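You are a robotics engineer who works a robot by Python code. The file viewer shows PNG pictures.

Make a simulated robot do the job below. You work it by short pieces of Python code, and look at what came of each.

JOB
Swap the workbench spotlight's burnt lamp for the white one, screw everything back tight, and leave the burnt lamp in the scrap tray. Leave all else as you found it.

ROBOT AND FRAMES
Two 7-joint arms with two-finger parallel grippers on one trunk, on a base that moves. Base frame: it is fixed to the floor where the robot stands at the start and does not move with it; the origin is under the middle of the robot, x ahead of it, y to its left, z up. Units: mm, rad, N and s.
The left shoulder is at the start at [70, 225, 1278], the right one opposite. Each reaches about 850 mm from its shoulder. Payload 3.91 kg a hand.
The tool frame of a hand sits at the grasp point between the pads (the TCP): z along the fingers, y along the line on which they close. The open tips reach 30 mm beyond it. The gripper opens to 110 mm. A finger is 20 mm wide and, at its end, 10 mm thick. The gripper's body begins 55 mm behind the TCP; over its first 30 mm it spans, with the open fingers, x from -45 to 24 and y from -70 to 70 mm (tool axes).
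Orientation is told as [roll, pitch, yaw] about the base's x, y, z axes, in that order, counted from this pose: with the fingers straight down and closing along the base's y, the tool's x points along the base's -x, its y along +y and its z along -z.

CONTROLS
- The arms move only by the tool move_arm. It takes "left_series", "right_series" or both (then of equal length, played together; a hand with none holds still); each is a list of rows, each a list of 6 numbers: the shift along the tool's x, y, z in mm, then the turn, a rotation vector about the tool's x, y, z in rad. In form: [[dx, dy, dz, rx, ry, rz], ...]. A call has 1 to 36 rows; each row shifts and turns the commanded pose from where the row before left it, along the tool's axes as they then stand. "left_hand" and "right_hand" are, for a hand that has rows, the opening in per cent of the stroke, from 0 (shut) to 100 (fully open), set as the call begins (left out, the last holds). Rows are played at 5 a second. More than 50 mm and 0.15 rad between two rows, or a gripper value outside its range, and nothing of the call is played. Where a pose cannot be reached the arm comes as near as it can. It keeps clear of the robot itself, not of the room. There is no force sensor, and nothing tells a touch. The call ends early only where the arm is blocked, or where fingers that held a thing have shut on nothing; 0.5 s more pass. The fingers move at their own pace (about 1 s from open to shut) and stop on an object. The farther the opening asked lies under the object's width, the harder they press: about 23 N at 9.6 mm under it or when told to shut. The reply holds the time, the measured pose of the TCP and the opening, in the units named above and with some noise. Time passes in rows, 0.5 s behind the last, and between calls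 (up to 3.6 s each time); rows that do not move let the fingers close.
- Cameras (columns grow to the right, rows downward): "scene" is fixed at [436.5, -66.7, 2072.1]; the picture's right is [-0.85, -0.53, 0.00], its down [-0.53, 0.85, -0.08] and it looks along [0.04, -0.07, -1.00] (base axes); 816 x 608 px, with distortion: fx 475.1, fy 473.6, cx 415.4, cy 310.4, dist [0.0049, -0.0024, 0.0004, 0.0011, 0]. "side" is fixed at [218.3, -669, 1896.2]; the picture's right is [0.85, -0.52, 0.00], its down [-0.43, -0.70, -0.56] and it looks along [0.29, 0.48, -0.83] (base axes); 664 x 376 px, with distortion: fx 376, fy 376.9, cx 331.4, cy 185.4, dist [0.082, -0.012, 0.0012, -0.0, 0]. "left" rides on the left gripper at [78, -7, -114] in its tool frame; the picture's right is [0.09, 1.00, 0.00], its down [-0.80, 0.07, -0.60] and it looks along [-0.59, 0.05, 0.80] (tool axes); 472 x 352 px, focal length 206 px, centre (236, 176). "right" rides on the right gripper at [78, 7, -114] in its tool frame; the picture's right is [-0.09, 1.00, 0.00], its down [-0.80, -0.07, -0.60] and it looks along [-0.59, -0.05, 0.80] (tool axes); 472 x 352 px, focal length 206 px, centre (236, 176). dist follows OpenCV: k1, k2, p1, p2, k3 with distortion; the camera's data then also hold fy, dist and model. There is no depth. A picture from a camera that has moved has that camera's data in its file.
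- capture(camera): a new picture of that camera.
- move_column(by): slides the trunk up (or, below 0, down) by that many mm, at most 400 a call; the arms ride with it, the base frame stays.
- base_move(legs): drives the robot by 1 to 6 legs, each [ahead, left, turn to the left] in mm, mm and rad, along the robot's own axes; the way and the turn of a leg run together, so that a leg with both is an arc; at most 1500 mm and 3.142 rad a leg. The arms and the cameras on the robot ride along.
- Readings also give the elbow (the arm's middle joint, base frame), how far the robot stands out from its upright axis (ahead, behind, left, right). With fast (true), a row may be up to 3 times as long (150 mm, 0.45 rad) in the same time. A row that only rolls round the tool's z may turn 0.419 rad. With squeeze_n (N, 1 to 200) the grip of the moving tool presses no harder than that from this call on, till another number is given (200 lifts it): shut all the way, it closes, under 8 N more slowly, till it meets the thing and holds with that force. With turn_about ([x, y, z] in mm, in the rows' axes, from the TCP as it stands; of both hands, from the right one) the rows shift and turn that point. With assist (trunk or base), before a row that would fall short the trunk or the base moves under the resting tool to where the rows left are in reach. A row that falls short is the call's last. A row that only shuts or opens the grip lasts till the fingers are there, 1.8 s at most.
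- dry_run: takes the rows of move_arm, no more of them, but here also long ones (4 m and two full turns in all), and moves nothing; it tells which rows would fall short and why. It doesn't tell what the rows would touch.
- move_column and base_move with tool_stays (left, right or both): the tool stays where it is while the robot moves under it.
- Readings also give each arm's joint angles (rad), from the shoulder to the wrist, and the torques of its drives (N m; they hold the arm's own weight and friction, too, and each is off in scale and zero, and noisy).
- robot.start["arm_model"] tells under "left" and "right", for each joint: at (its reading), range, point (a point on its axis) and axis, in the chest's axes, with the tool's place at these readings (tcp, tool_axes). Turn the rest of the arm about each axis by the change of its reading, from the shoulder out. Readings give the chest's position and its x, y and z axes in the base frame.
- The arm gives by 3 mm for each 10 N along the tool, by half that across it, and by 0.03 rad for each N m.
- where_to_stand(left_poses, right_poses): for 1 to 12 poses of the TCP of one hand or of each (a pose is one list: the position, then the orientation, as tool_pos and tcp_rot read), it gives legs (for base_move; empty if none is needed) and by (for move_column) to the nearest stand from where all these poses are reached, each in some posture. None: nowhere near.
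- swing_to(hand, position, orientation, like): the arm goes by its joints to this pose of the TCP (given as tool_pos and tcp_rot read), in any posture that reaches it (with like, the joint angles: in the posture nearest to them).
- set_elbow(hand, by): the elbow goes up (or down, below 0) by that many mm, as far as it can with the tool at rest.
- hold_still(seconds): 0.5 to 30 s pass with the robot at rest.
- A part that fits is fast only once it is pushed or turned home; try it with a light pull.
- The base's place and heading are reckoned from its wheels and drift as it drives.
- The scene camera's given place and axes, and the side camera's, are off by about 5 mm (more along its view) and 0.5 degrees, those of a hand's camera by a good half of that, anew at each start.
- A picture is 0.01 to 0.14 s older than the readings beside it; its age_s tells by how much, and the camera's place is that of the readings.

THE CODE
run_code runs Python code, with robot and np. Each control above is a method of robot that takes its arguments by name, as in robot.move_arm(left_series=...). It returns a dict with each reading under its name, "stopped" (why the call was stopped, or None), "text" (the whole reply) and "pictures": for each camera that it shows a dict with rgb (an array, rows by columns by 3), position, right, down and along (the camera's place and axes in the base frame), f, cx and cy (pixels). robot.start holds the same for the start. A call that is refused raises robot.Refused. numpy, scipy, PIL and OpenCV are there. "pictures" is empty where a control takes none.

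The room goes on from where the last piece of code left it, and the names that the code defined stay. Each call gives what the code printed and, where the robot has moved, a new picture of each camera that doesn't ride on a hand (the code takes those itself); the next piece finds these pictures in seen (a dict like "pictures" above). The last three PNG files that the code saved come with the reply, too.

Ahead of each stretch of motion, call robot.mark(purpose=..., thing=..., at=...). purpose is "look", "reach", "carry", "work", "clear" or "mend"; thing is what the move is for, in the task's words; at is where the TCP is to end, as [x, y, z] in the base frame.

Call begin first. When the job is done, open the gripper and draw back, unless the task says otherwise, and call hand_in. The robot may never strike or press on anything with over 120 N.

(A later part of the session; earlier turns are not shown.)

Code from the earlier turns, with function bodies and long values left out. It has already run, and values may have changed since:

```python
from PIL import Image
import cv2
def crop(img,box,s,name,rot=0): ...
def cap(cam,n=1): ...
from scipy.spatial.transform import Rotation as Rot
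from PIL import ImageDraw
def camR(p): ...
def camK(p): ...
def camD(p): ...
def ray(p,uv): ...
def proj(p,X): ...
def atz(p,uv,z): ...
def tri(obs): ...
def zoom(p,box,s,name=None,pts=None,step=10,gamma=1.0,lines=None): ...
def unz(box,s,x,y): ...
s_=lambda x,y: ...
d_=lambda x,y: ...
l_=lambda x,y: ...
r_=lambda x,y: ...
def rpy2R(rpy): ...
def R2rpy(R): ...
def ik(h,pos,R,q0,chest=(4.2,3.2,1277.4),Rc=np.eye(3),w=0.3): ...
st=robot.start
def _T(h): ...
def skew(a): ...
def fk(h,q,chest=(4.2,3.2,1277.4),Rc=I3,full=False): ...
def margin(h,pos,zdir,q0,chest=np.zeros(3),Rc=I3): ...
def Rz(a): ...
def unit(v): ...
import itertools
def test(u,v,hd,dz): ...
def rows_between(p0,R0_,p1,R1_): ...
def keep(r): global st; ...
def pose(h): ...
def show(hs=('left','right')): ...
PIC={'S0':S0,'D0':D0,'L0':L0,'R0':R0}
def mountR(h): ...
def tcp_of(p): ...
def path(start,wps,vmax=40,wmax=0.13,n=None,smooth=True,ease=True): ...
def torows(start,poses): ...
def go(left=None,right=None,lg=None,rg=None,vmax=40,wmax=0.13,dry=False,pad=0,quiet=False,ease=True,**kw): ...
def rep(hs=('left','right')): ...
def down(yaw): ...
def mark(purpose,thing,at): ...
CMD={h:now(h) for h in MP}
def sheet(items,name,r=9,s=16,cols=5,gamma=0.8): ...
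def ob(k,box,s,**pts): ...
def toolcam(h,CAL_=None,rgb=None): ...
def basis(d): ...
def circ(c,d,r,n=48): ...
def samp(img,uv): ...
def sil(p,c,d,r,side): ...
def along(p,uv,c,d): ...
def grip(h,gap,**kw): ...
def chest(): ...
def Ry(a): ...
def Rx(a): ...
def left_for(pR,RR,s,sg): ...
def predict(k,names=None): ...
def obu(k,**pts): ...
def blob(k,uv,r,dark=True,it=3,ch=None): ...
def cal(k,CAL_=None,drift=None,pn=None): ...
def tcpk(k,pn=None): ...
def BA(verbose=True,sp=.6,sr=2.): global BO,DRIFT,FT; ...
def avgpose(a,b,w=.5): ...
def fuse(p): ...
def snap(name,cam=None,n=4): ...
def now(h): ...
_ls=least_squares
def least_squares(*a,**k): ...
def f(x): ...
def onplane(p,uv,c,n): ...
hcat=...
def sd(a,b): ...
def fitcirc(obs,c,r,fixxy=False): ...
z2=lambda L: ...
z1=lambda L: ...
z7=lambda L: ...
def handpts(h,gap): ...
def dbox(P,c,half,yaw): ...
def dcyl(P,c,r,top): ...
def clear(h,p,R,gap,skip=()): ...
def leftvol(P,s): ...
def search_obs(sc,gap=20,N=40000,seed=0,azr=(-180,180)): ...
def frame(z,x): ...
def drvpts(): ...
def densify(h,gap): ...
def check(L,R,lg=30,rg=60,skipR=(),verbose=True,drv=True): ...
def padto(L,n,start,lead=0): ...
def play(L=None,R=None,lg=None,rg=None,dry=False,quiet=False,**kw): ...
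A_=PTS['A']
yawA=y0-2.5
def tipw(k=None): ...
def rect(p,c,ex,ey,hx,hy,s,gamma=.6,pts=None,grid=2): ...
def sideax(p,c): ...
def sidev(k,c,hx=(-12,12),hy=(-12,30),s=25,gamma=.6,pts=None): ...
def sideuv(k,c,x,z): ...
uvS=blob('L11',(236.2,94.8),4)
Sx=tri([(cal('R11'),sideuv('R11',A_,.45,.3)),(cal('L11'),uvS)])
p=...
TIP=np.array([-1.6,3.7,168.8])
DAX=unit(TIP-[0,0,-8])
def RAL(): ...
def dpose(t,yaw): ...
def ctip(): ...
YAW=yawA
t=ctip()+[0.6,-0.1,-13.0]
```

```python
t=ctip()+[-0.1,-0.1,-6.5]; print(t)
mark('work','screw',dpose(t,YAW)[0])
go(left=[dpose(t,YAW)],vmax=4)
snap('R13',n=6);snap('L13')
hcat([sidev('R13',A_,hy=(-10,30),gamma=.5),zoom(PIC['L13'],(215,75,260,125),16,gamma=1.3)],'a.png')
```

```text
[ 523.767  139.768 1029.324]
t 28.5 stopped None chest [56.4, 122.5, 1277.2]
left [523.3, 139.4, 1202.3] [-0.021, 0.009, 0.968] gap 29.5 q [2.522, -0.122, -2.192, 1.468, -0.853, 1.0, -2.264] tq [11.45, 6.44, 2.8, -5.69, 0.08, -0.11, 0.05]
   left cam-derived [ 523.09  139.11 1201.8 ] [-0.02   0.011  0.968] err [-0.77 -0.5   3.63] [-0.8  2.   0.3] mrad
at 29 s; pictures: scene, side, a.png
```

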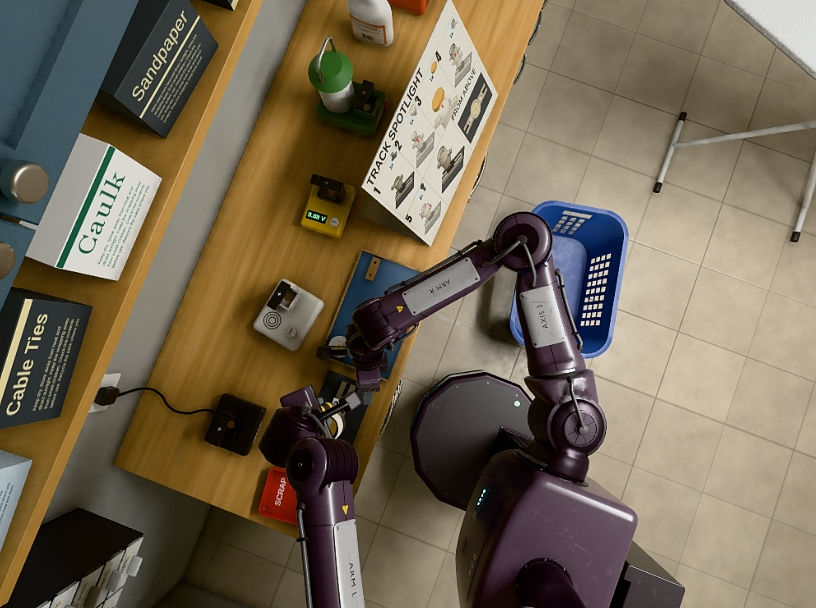

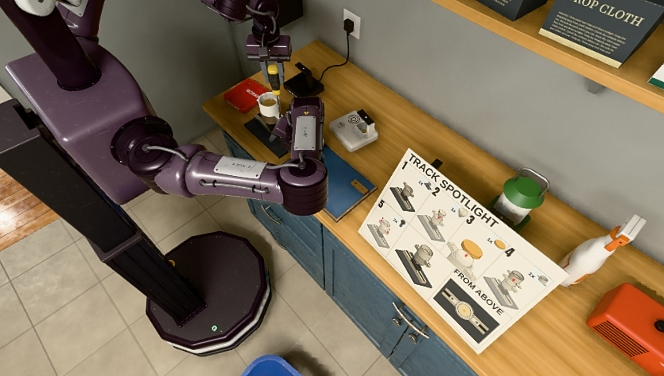

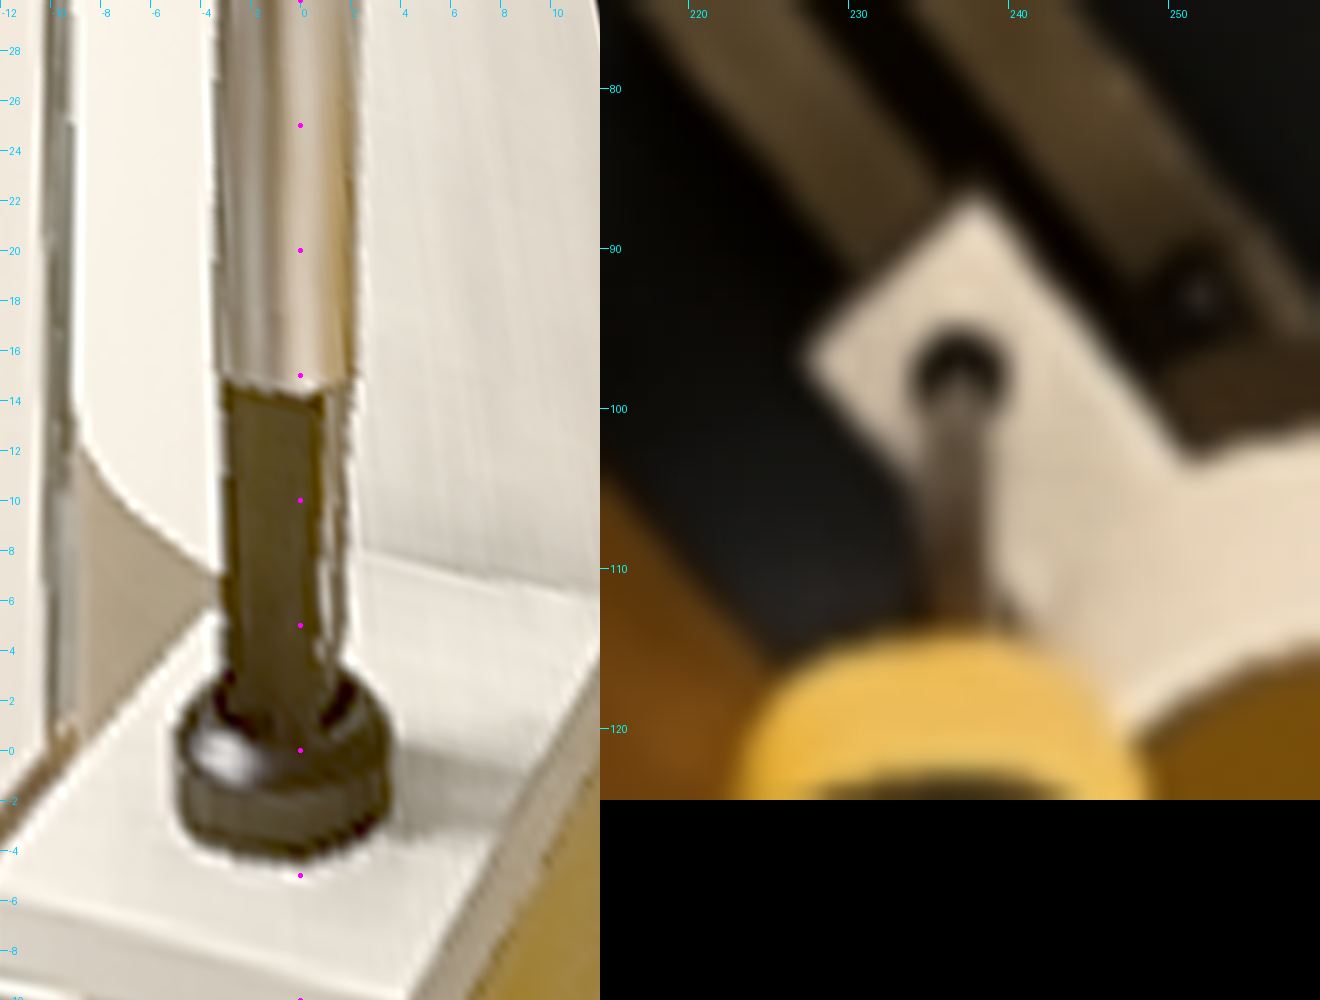

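```python
def turn_poses(t0,y0,dy,dz=0,step=.14,ease=True):
    n=int(np.ceil(abs(dy)/step))+(1 if ease else 0); w=np.ones(n)
    if ease and n>2: w[0]=w[-1]=.5
    s=np.cumsum(w)/w.sum(); return [dpose(np.array(t0)+[0,0,dz*a],y0+dy*a) for a in s]
def turn(dy,dz=0,step=.14,**kw):
    global YAW
    r=play(turn_poses(ctip(),YAW,dy,dz,step),**kw); YAW+=dy; print('YAW',round(YAW,3),'ctip',ctip(),[l for l in r['text'].split('\n') if 'allow' in l]); return r
IDX=[13]
def look(c,name='a.png',hy=(-10,30),extra=None):
    IDX[0]+=1; i=IDX[0]; snap(f'R{i}',n=6);snap(f'L{i}'); print('pic',i)
    hcat([sidev(f'R{i-1}',c,hy=hy,gamma=.5),sidev(f'R{i}',c,hy=hy,gamma=.5),zoom(PIC[f'L{i}'],(217,75,257,137),16,gamma=1.3)],name)
turn(0.7); look(A_)
```

```text
t 30.1 stopped None chest [56.5, 123.0, 1277.1]
left [523.5, 140.9, 1201.5] [-0.014, 0.008, 1.665] gap 29.5 q [2.44, -0.106, -2.086, 1.419, -1.075, 0.929, -1.703] tq [12.64, 6.27, 3.79, -6.25, 0.12, -0.41, 0.09]
   left cam-derived [ 523.25  140.01 1201.77] [-0.013  0.009  1.665] err [-0.69  0.3   3.59] [-0.2  7.7 -2.6] mrad
YAW -4.615 ctip [ 523.767  139.768 1029.324] ["left joints allow a turn about the tool's z of: [1.92, -4.887]"]
pic 14
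at 30 s; pictures: scene, side, a.png
```

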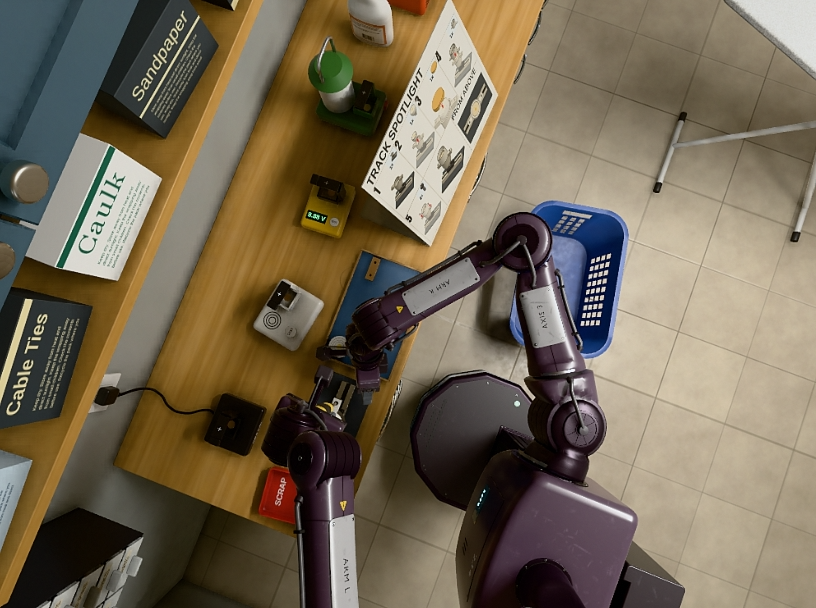

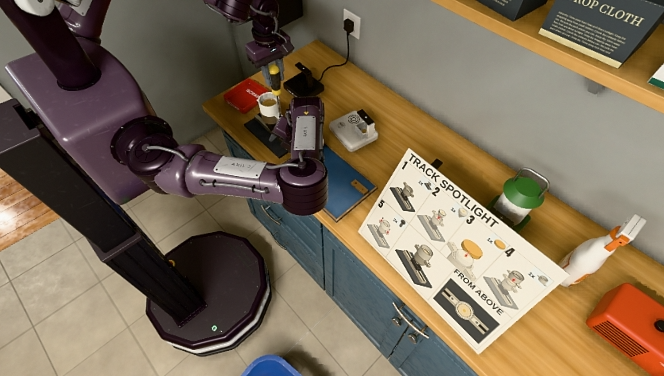

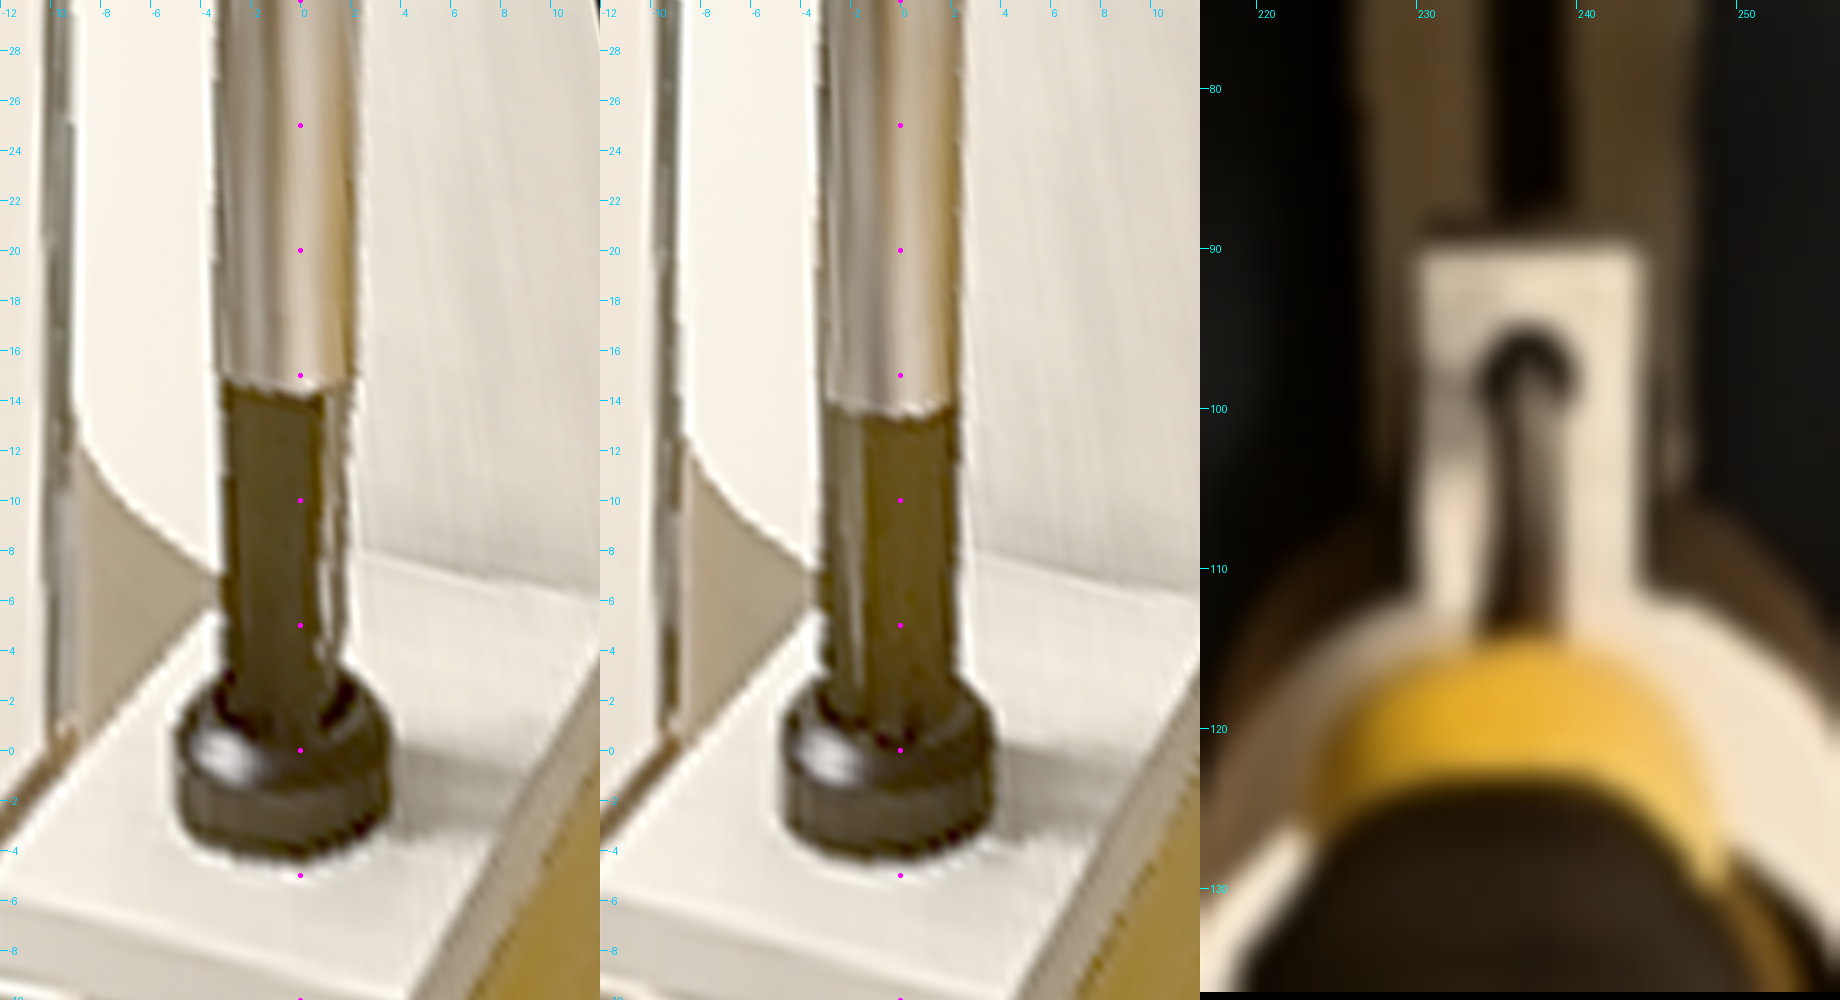

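```python
P_=turn_poses(ctip(),YAW,4.55,0.3)
if play(P_,dry=True):
    turn(4.55,0.3); look(A_)
```

```text
every row is in reach
t 37.3 stopped None chest [56.8, 122.5, 1277.3]
left [524.6, 139.3, 1201.7] [-0.017, 0.015, -0.062] gap 29.5 q [2.339, -0.099, -1.981, 1.332, -1.285, 0.873, 2.709] tq [13.71, 5.62, 4.16, -5.41, 0.26, -0.32, 0.03]
   left cam-derived [ 524.98  139.04 1201.53] [-0.016  0.016 -0.062] err [ 1.3  -0.56  3.06] [5.5 6.9 3. ] mrad
YAW -0.065 ctip [ 523.767  139.768 1029.624] ["left joints allow a turn about the tool's z of: [3.491, -0.349]"]
pic 15
at 37 s; pictures: scene, side, a.png
```

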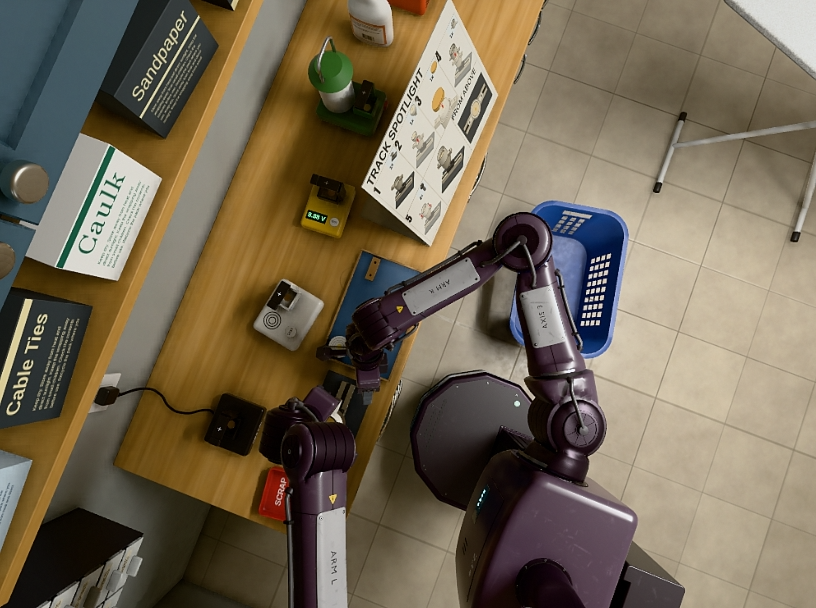

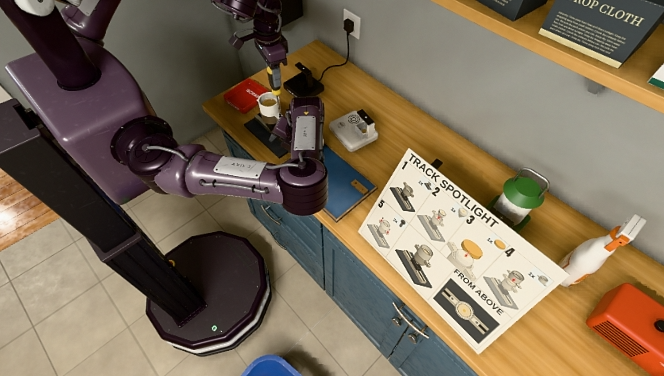

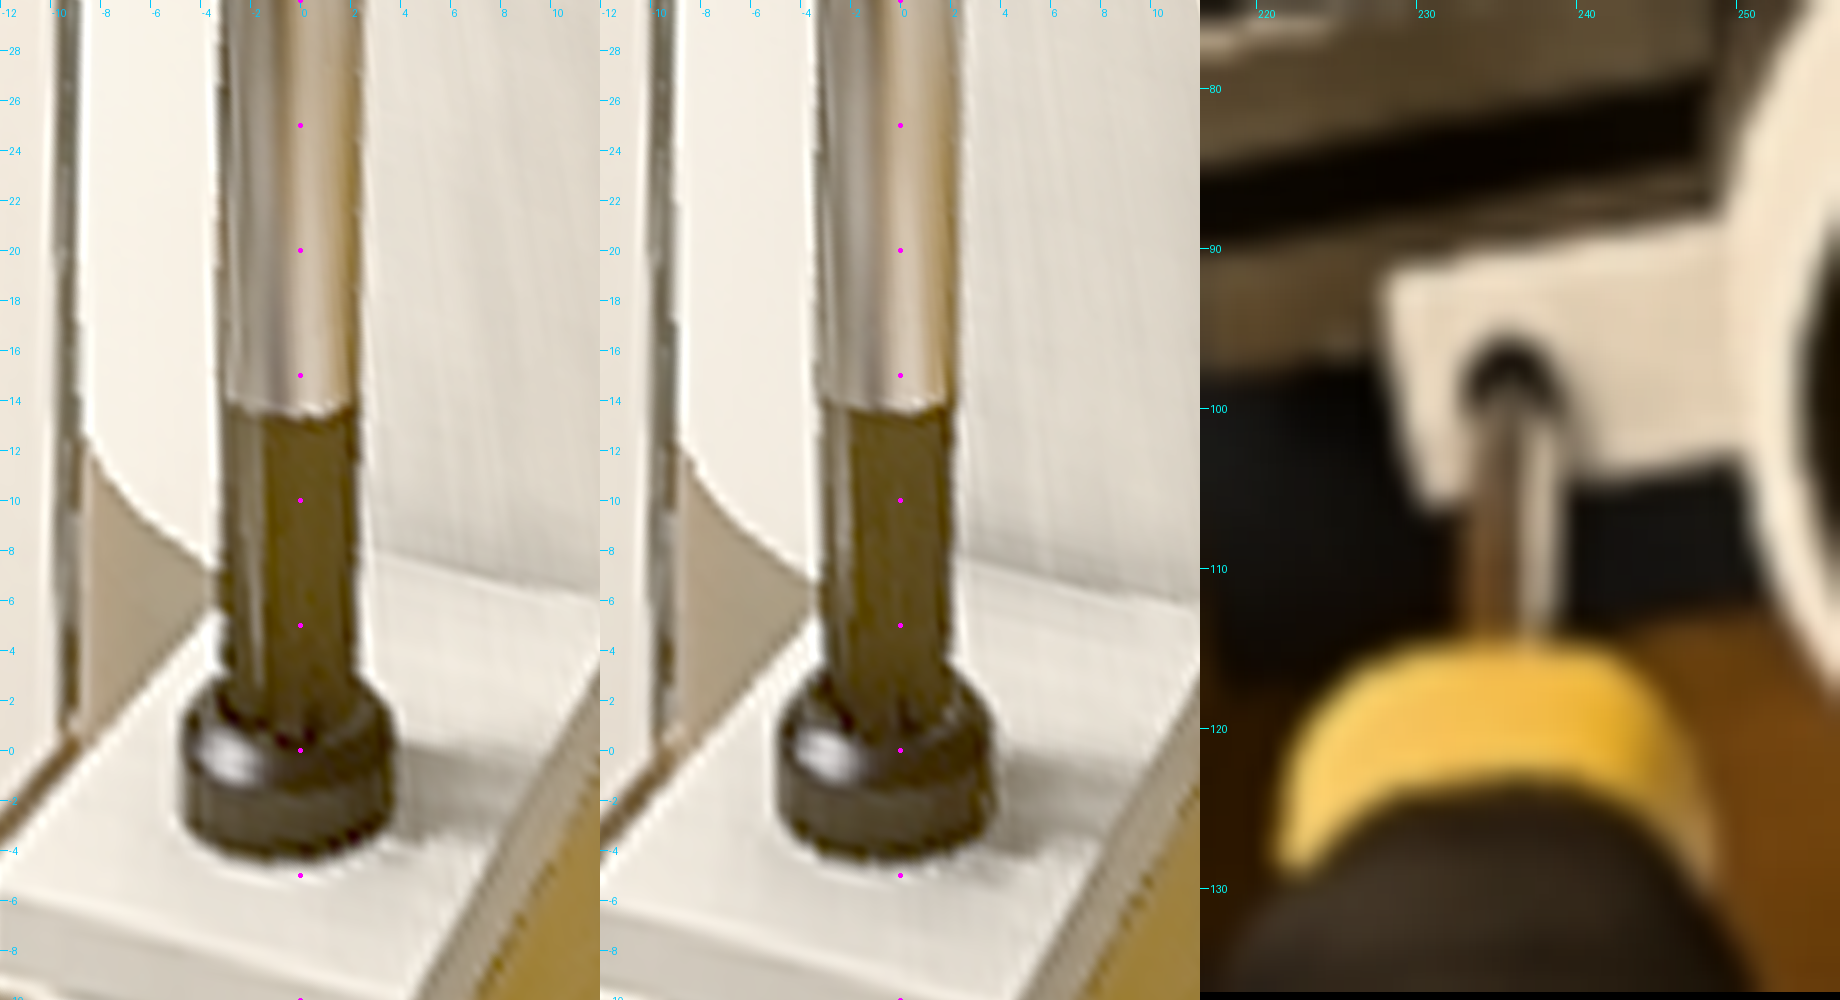

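```python
def gray(k): return np.log(PIC[k]['rgb'].astype(float).mean(2)+25)
def regshift(k0,k1,c,XZ,init=(0,0),sm=.7):
    from scipy.ndimage import gaussian_filter
    p=cal(k0); ex,v=sideax(p,c); g0=gaussian_filter(gray(k0),sm); g1=gaussian_filter(gray(k1),sm)
    W=lambda d:np.array(c)+np.outer(XZ[:,0]+d[0],ex)+np.outer(XZ[:,1]+d[1],[0,0,1])
    a=samp(g0,proj(p,W((0,0)))); a=(a-a.mean())/a.std()
    def f(d):
        b=samp(g1,proj(p,W(d))); return (b-b.mean())/b.std()-a
    best=min([(np.sum(f(np.array(init)+d)**2),tuple(np.array(init)+d)) for d in itertools.product(np.arange(-2,2.1,1),repeat=2)])[1]
    s=_ls(f,np.array(best)+1e-3,diff_step=None,loss='soft_l1',f_scale=.3); return s.x,np.std(s.fun)
def region(x0,x1,z0,z1,st_=.25): return np.array(list(itertools.product(np.arange(x0,x1,st_),np.arange(z0,z1,st_))))
EARREG=np.r_[region(-14,16,-16,-7,.4),region(12,22,-7,8,.4)]
HEADREG=np.r_[region(-5,-2.6,-4.5,4),region(3.4,5.6,0,4),region(-2.6,2,-5.2,-2)]
for k in ('R12','R13','R14','R15'):
    e,se=regshift('R11',k,A_,EARREG); h,sh=regshift('R11',k,A_,HEADREG,e); print(k,e,round(se,2),'head rel',h-e,round(sh,2))
hcat([sidev(k,A_,hx=(-16,24),hy=(-20,20),s=20,gamma=.5) for k in('R11','R15')],'a.png')
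```

```text
R12 [ 0.113 -0.227] 0.11 head rel [-0.025  0.011] 0.09
R13 [ 0.264 -0.418] 0.13 head rel [-0.008  0.143] 0.11
R14 [-0.059 -0.495] 0.11 head rel [0.063 0.141] 0.1
R15 [ 0.093 -0.464] 0.11 head rel [-0.019  0.536] 0.1
at 37 s; pictures: a.png
```

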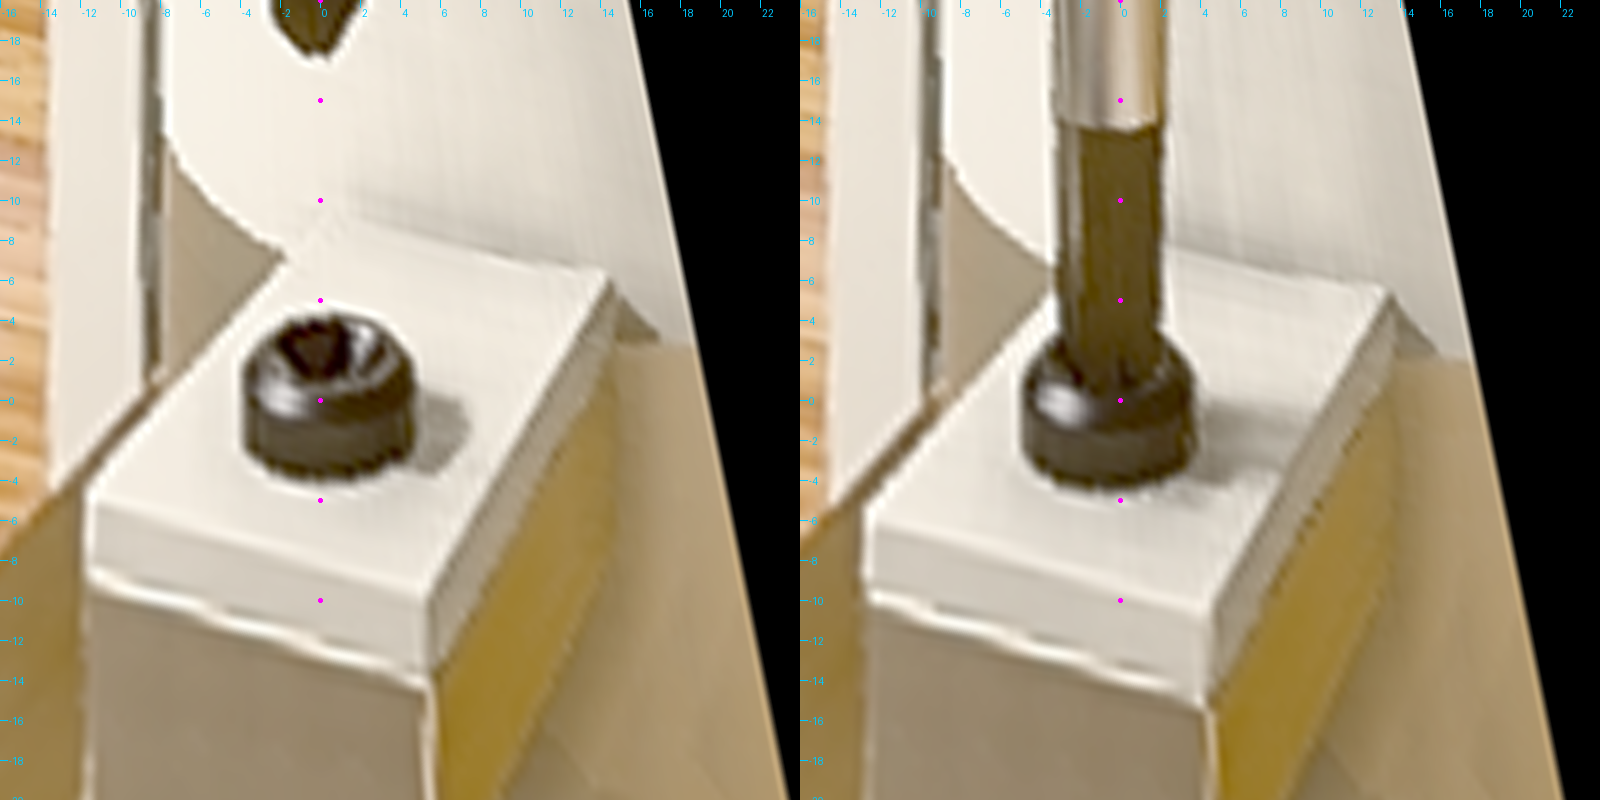

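```python
SEAT_A=np.array([521.9,139.5,1032.4])
for k in ('L13','L14','L15'):
    p,R=tcpk(k); print(k,R.T@(SEAT_A-p))
def lift_back(dy,up=9.,step=.4):
    p,R=CMD['left']; P_=[(p+[0,0,up*.5],R),(p+[0,0,up],R)]; n=int(np.ceil(abs(dy)/step))+1; w=np.ones(n); w[0]=w[-1]=.5
    return P_+[(p+[0,0,up],R@Rz(-dy*a)) for a in np.cumsum(w)/w.sum()]
def torows(start,poses):
    rows=[];p,R=start
    for q,Q in poses: rows.append([0.0 if abs(a)<1e-9 else a for a in rows_between(p,R,q,Q)]); p,R=q,Q
    return rows
P_=lift_back(-2*np.pi)
if play(P_,dry=True):
    r=play(P_); YAW-=2*np.pi; print([l for l in r['text'].split('\n') if 'allow' in l],st['left_elbow']); look(A_)
```

```text
L13 [ -1.483   4.551 169.342]
L14 [ -1.052   3.624 169.329]
L15 [  0.358   2.942 169.133]
every row is in reach
t 41.4 stopped None chest [57.7, 120.6, 1277.2]
left [523.7, 137.7, 1209.0] [-0.019, 0.01, -0.063] gap 29.5 q [2.681, -0.211, -2.428, 1.515, -0.297, 1.124, -2.946] tq [13.77, 9.53, 1.54, -8.38, 0.06, -0.06, 0.0]
   left cam-derived [ 523.19  138.36 1208.6 ] [-0.021  0.01  -0.063] err [-0.49 -1.25  1.13] [0.5 0.9 2. ] mrad
["left joints allow a turn about the tool's z of: [0.175, -6.283]"] [229.5, 310.1, 1530.3]
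pic 16
at 41 s; pictures: scene, side, a.png
```

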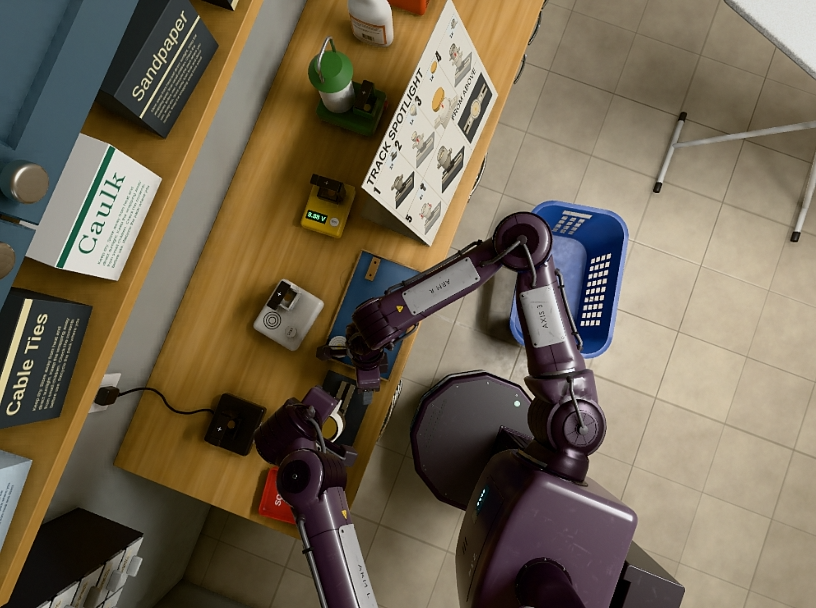

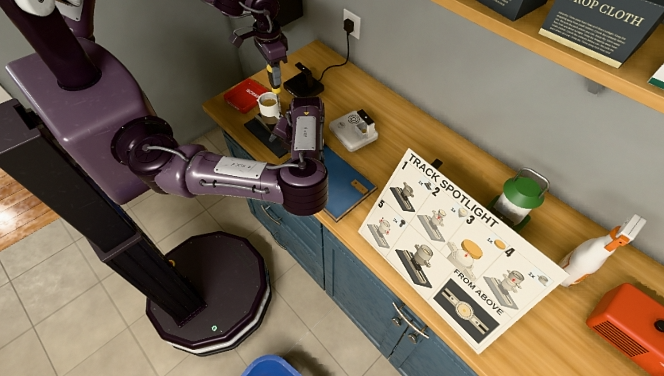

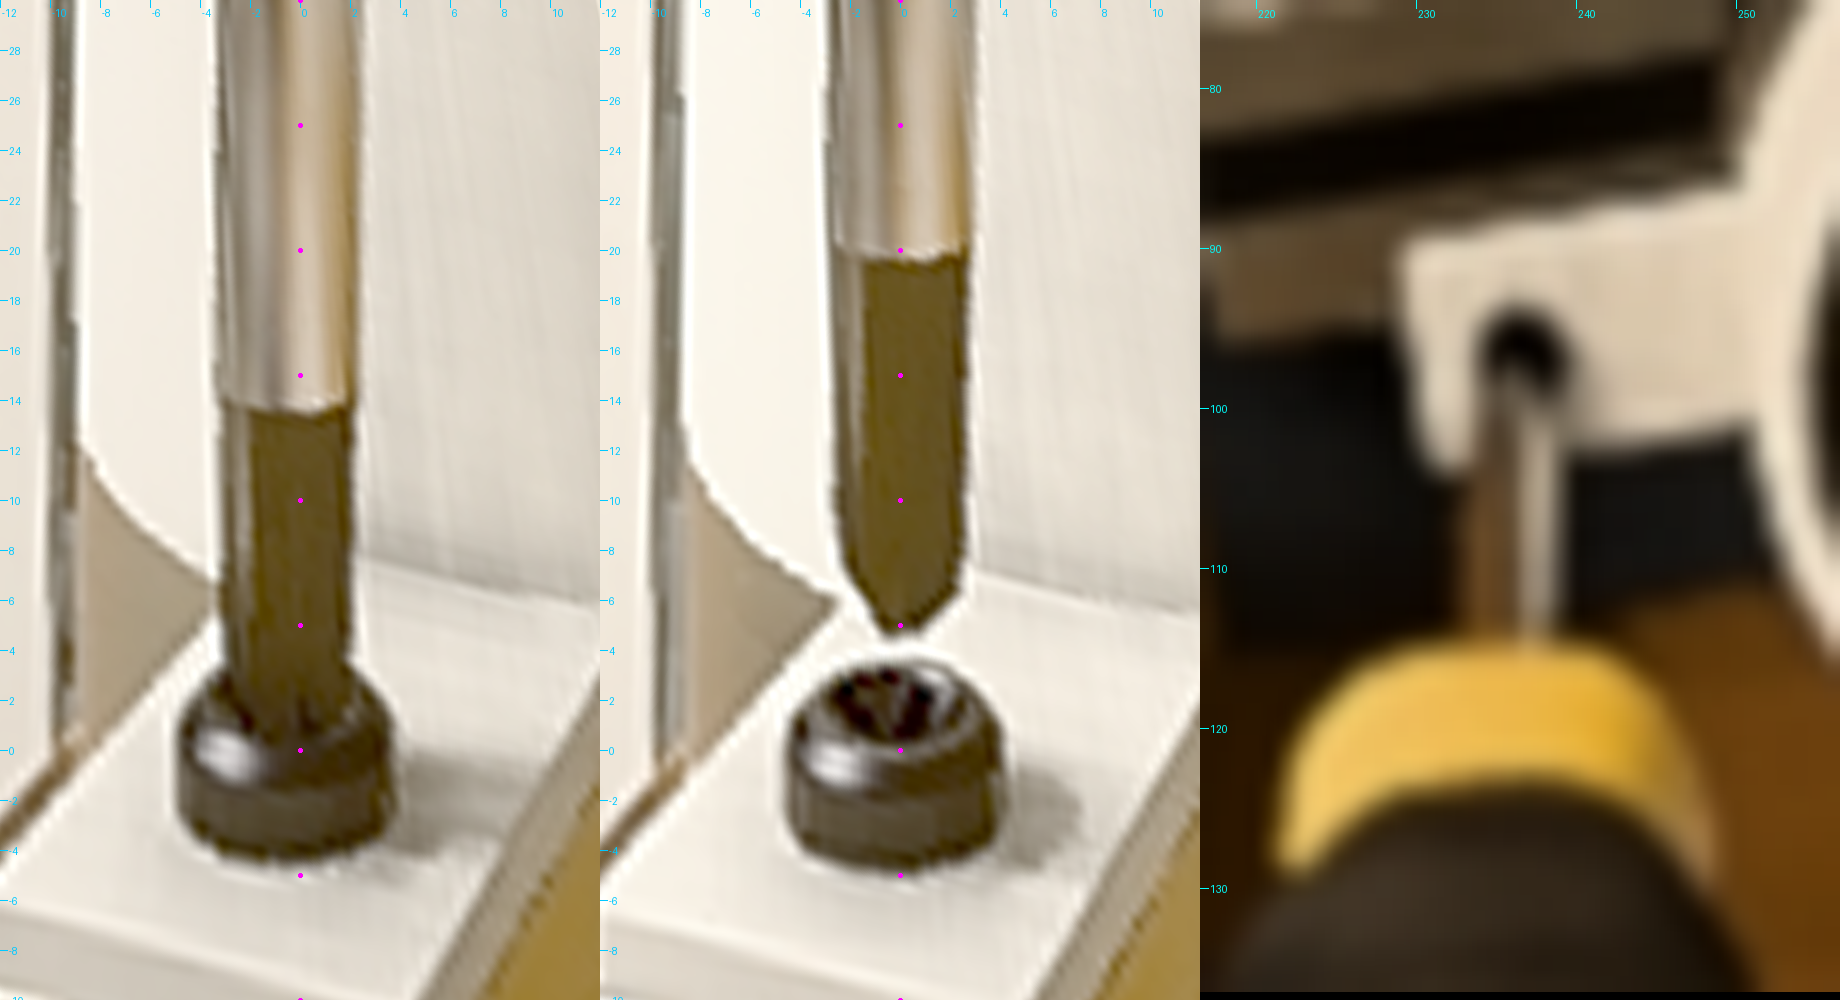

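```python
TIP=np.array([-0.2,2.6,168.8]); print(ctip())
def stroke_poses(xy,z,dy,dz,ecc1=None,step=.3,ndown=3):
    """down to tip height z, then pure roll dy with the tip held on xy"""
    R=down(YAW); t0=ctip(); P_=[]
    for a,b in zip((.75,1,1),(.25,.7,1)):
        Q=avgpose(CMD['left'],(CMD['left'][0],R),a)[1]; t=np.r_[t0[:2]+(np.array(xy[:2])-t0[:2])*a,t0[2]+(z-t0[2])*b]; P_.append((t-Q@TIP,Q))
    n=int(np.ceil(abs(dy)/step))+1; w=np.ones(n); w[0]=w[-1]=.5; e1=TIP[:2] if ecc1 is None else np.array(ecc1)
    for a in np.cumsum(w)/w.sum():
        Q=down(YAW+dy*a); T=np.r_[TIP[:2]+(e1-TIP[:2])*a,TIP[2]]; P_.append((np.r_[xy[:2],z+dz*a]-Q@T,Q))
    return P_
P_=stroke_poses(SEAT_A,1029.8,2*np.pi,.7,ecc1=(0,1.0))
if play(P_,dry=True):
    try:
        r=play(P_); YAW+=2*np.pi; TIP[:2]=(0,1.0); look(A_)
        k=f'R{IDX[0]}'; e,se=regshift('R11',k,A_,EARREG); h,sh=regshift('R11',k,A_,HEADREG,e+[0,1]); print('rise',h-e,sh); p,R=now('left'); print('tip in tool',R.T@(SEAT_A-p))
    except robot.Refused as e: print('refused',e)
```

```text
[ 522.298  138.762 1038.66 ]
every row is in reach
t 46.8 stopped None chest [56.8, 121.3, 1277.8]
left [522.6, 137.6, 1201.8] [-0.001, 0.001, -0.067] gap 29.5 q [2.334, -0.101, -1.958, 1.335, -1.311, 0.845, 2.705] tq [11.84, 5.18, 3.79, -3.99, -0.05, -0.16, 0.03]
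   left cam-derived [ 522.09  138.16 1202.8 ] [-0.002  0.001 -0.066] err [ 0.25 -0.34  3.5 ] [-1.5  0.6 -0.7] mrad
pic 17
rise [0.11  0.885] 0.2946493251725134
tip in tool [  0.198   1.596 170.394]
at 47 s; pictures: scene, side, a.png
```

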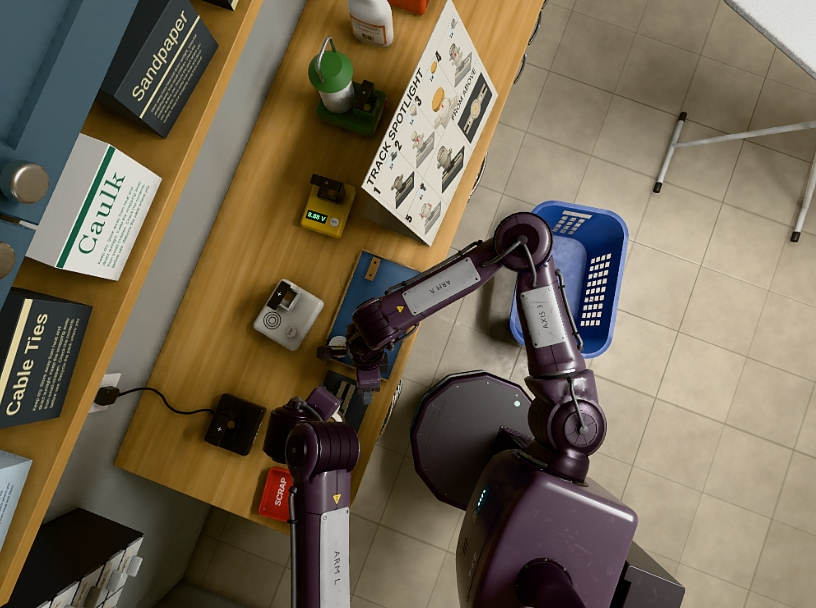

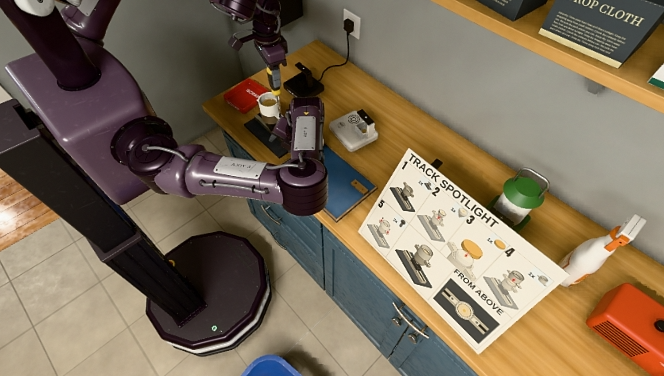

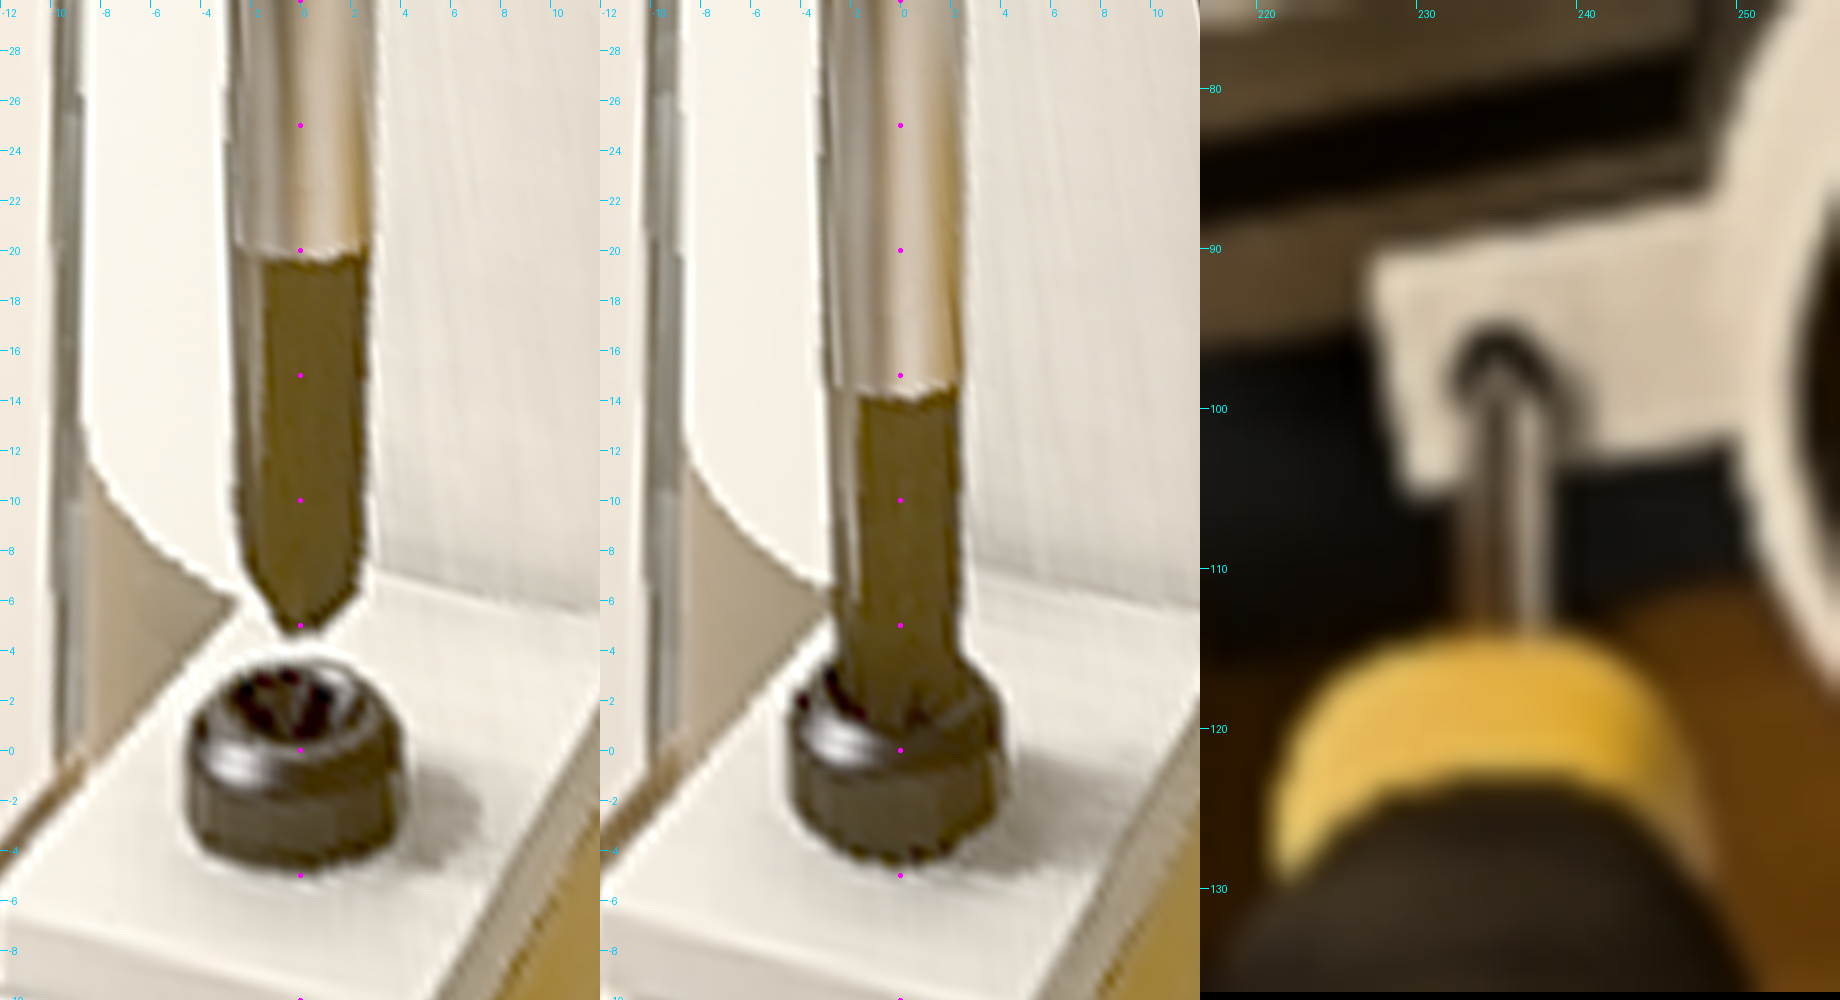

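```python
from scipy.ndimage import gaussian_filter, gaussian_filter1d
def prof(k0,k,c,e,X,Z):
    p=cal(k0); ex,v=sideax(p,c); XX,ZZ=np.meshgrid(X,Z); W=np.array(c)+np.outer(XX.ravel()+e[0],ex)+np.outer(ZZ.ravel()+e[1],[0,0,1])
    return samp(PIC[k]['rgb'].astype(float).mean(2),proj(p,W)).reshape(XX.shape)
HEADTOP=np.r_[region(-5,-2.4,-1.5,4),region(3.3,5.6,-0.5,4),region(-2.4,3.3,-1.6,0.2)]
def measA(k,guess):
    e,_=regshift('R11',k,A_,EARREG); h,sh=regshift('R11',k,A_,HEADTOP,e+[0,guess]); h=h-e
    b,sb=min([regshift('R15',k,A_,region(-4.5,5,9,19),np.array([e[0],e[1]+guess+d])) for d in (0,3,6)],key=lambda a:a[1]); b=b-(e-[0.093,-0.464])
    return dict(head=h.round(2).tolist(),sh=round(sh,2),bit=(b+[0,.54]).round(2).tolist(),sb=round(sb,2))
def Lu(k):
    g=PIC[k]['rgb'].astype(float).mean(2); o=[]
    for v in range(93,101):
        row=g[v,230:242]; w=np.clip(np.median(g[91:94,232:241])*.75-row,0,None); o.append((w.sum(),(w*np.arange(230,242)).sum()/max(w.sum(),1e-6)))
    o=np.array(o); cs=o[:,0]; j=np.argmax(cs>cs.max()*.35); 
    return round(float(np.average(o[j:j+2,1],weights=o[j:j+2,0])),2),round(float(93+np.interp(cs.max()*.35,cs[max(j-1,0):j+1],np.arange(max(j-1,0),j+1))),2)
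for i,g in ((14,0),(15,.5),(16,.5),(17,1.2)): print(i,measA(f'R{i}',g),Lu(f'L{i}'))
def shot():
    IDX[0]+=1; i=IDX[0]; snap(f'R{i}',n=5);snap(f'L{i}',n=3); return i
RISE=1.25
r=play(lift_back(-2*np.pi)); YAW-=2*np.pi; i=shot(); m=measA(f'R{i}',RISE); print(i,m,Lu(f'L{i}'))
ims=[sidev(f'R{i}',A_,gamma=.5)]
if abs(m['bit'][0])<1.5 and abs(Lu(f'L{i}')[0]-Lu(f'L{i-1}')[0])<1.1 and abs(m['head'][1]-RISE)<.6:
    r=play(stroke_poses(SEAT_A,1029.4+RISE,2*np.pi,.7,ecc1=(0,0))); YAW+=2*np.pi; TIP[:2]=0; RISE+=.7; i=shot(); print(i,measA(f'R{i}',RISE),Lu(f'L{i}')); ims.append(sidev(f'R{i}',A_,gamma=.5))
hcat(ims+[zoom(PIC[f'L{i}'],(217,75,257,137),16,gamma=1.3)],'a.png')
```

```text
14 {'head': [0.05, 0.18], 'sh': np.float64(0.12), 'bit': [0.1, 0.0], 'sb': np.float64(0.16)} (236.04, 95.41)
15 {'head': [-0.04, 0.65], 'sh': np.float64(0.1), 'bit': [-0.0, 0.54], 'sb': np.float64(0.0)} (235.95, 96.21)
16 {'head': [0.02, 0.52], 'sh': np.float64(0.11), 'bit': [0.18, 6.7], 'sb': np.float64(0.13)} (236.65, 94.39)
17 {'head': [0.04, 1.33], 'sh': np.float64(0.2), 'bit': [-0.08, 1.23], 'sb': np.float64(0.12)} (235.38, 95.29)
t 51.0 stopped None chest [58.9, 121.4, 1277.7]
left [521.7, 138.3, 1208.4] [0.007, 0.001, -0.064] gap 29.5 q [2.691, -0.225, -2.412, 1.517, -0.347, 1.121, -2.969] tq [13.57, 8.89, 1.41, -8.24, 0.03, 0.05, 0.01]
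   left cam-derived [ 521.88  137.74 1207.69] [ 0.007  0.002 -0.062] err [ 0.05 -0.76 -0.61] [7.  1.2 2.9] mrad
18 {'head': [-0.0, 1.29], 'sh': np.float64(0.21), 'bit': [0.46, 7.47], 'sb': np.float64(0.17)} (234.14, 94.4)
at 51 s; pictures: scene, side, a.png
```

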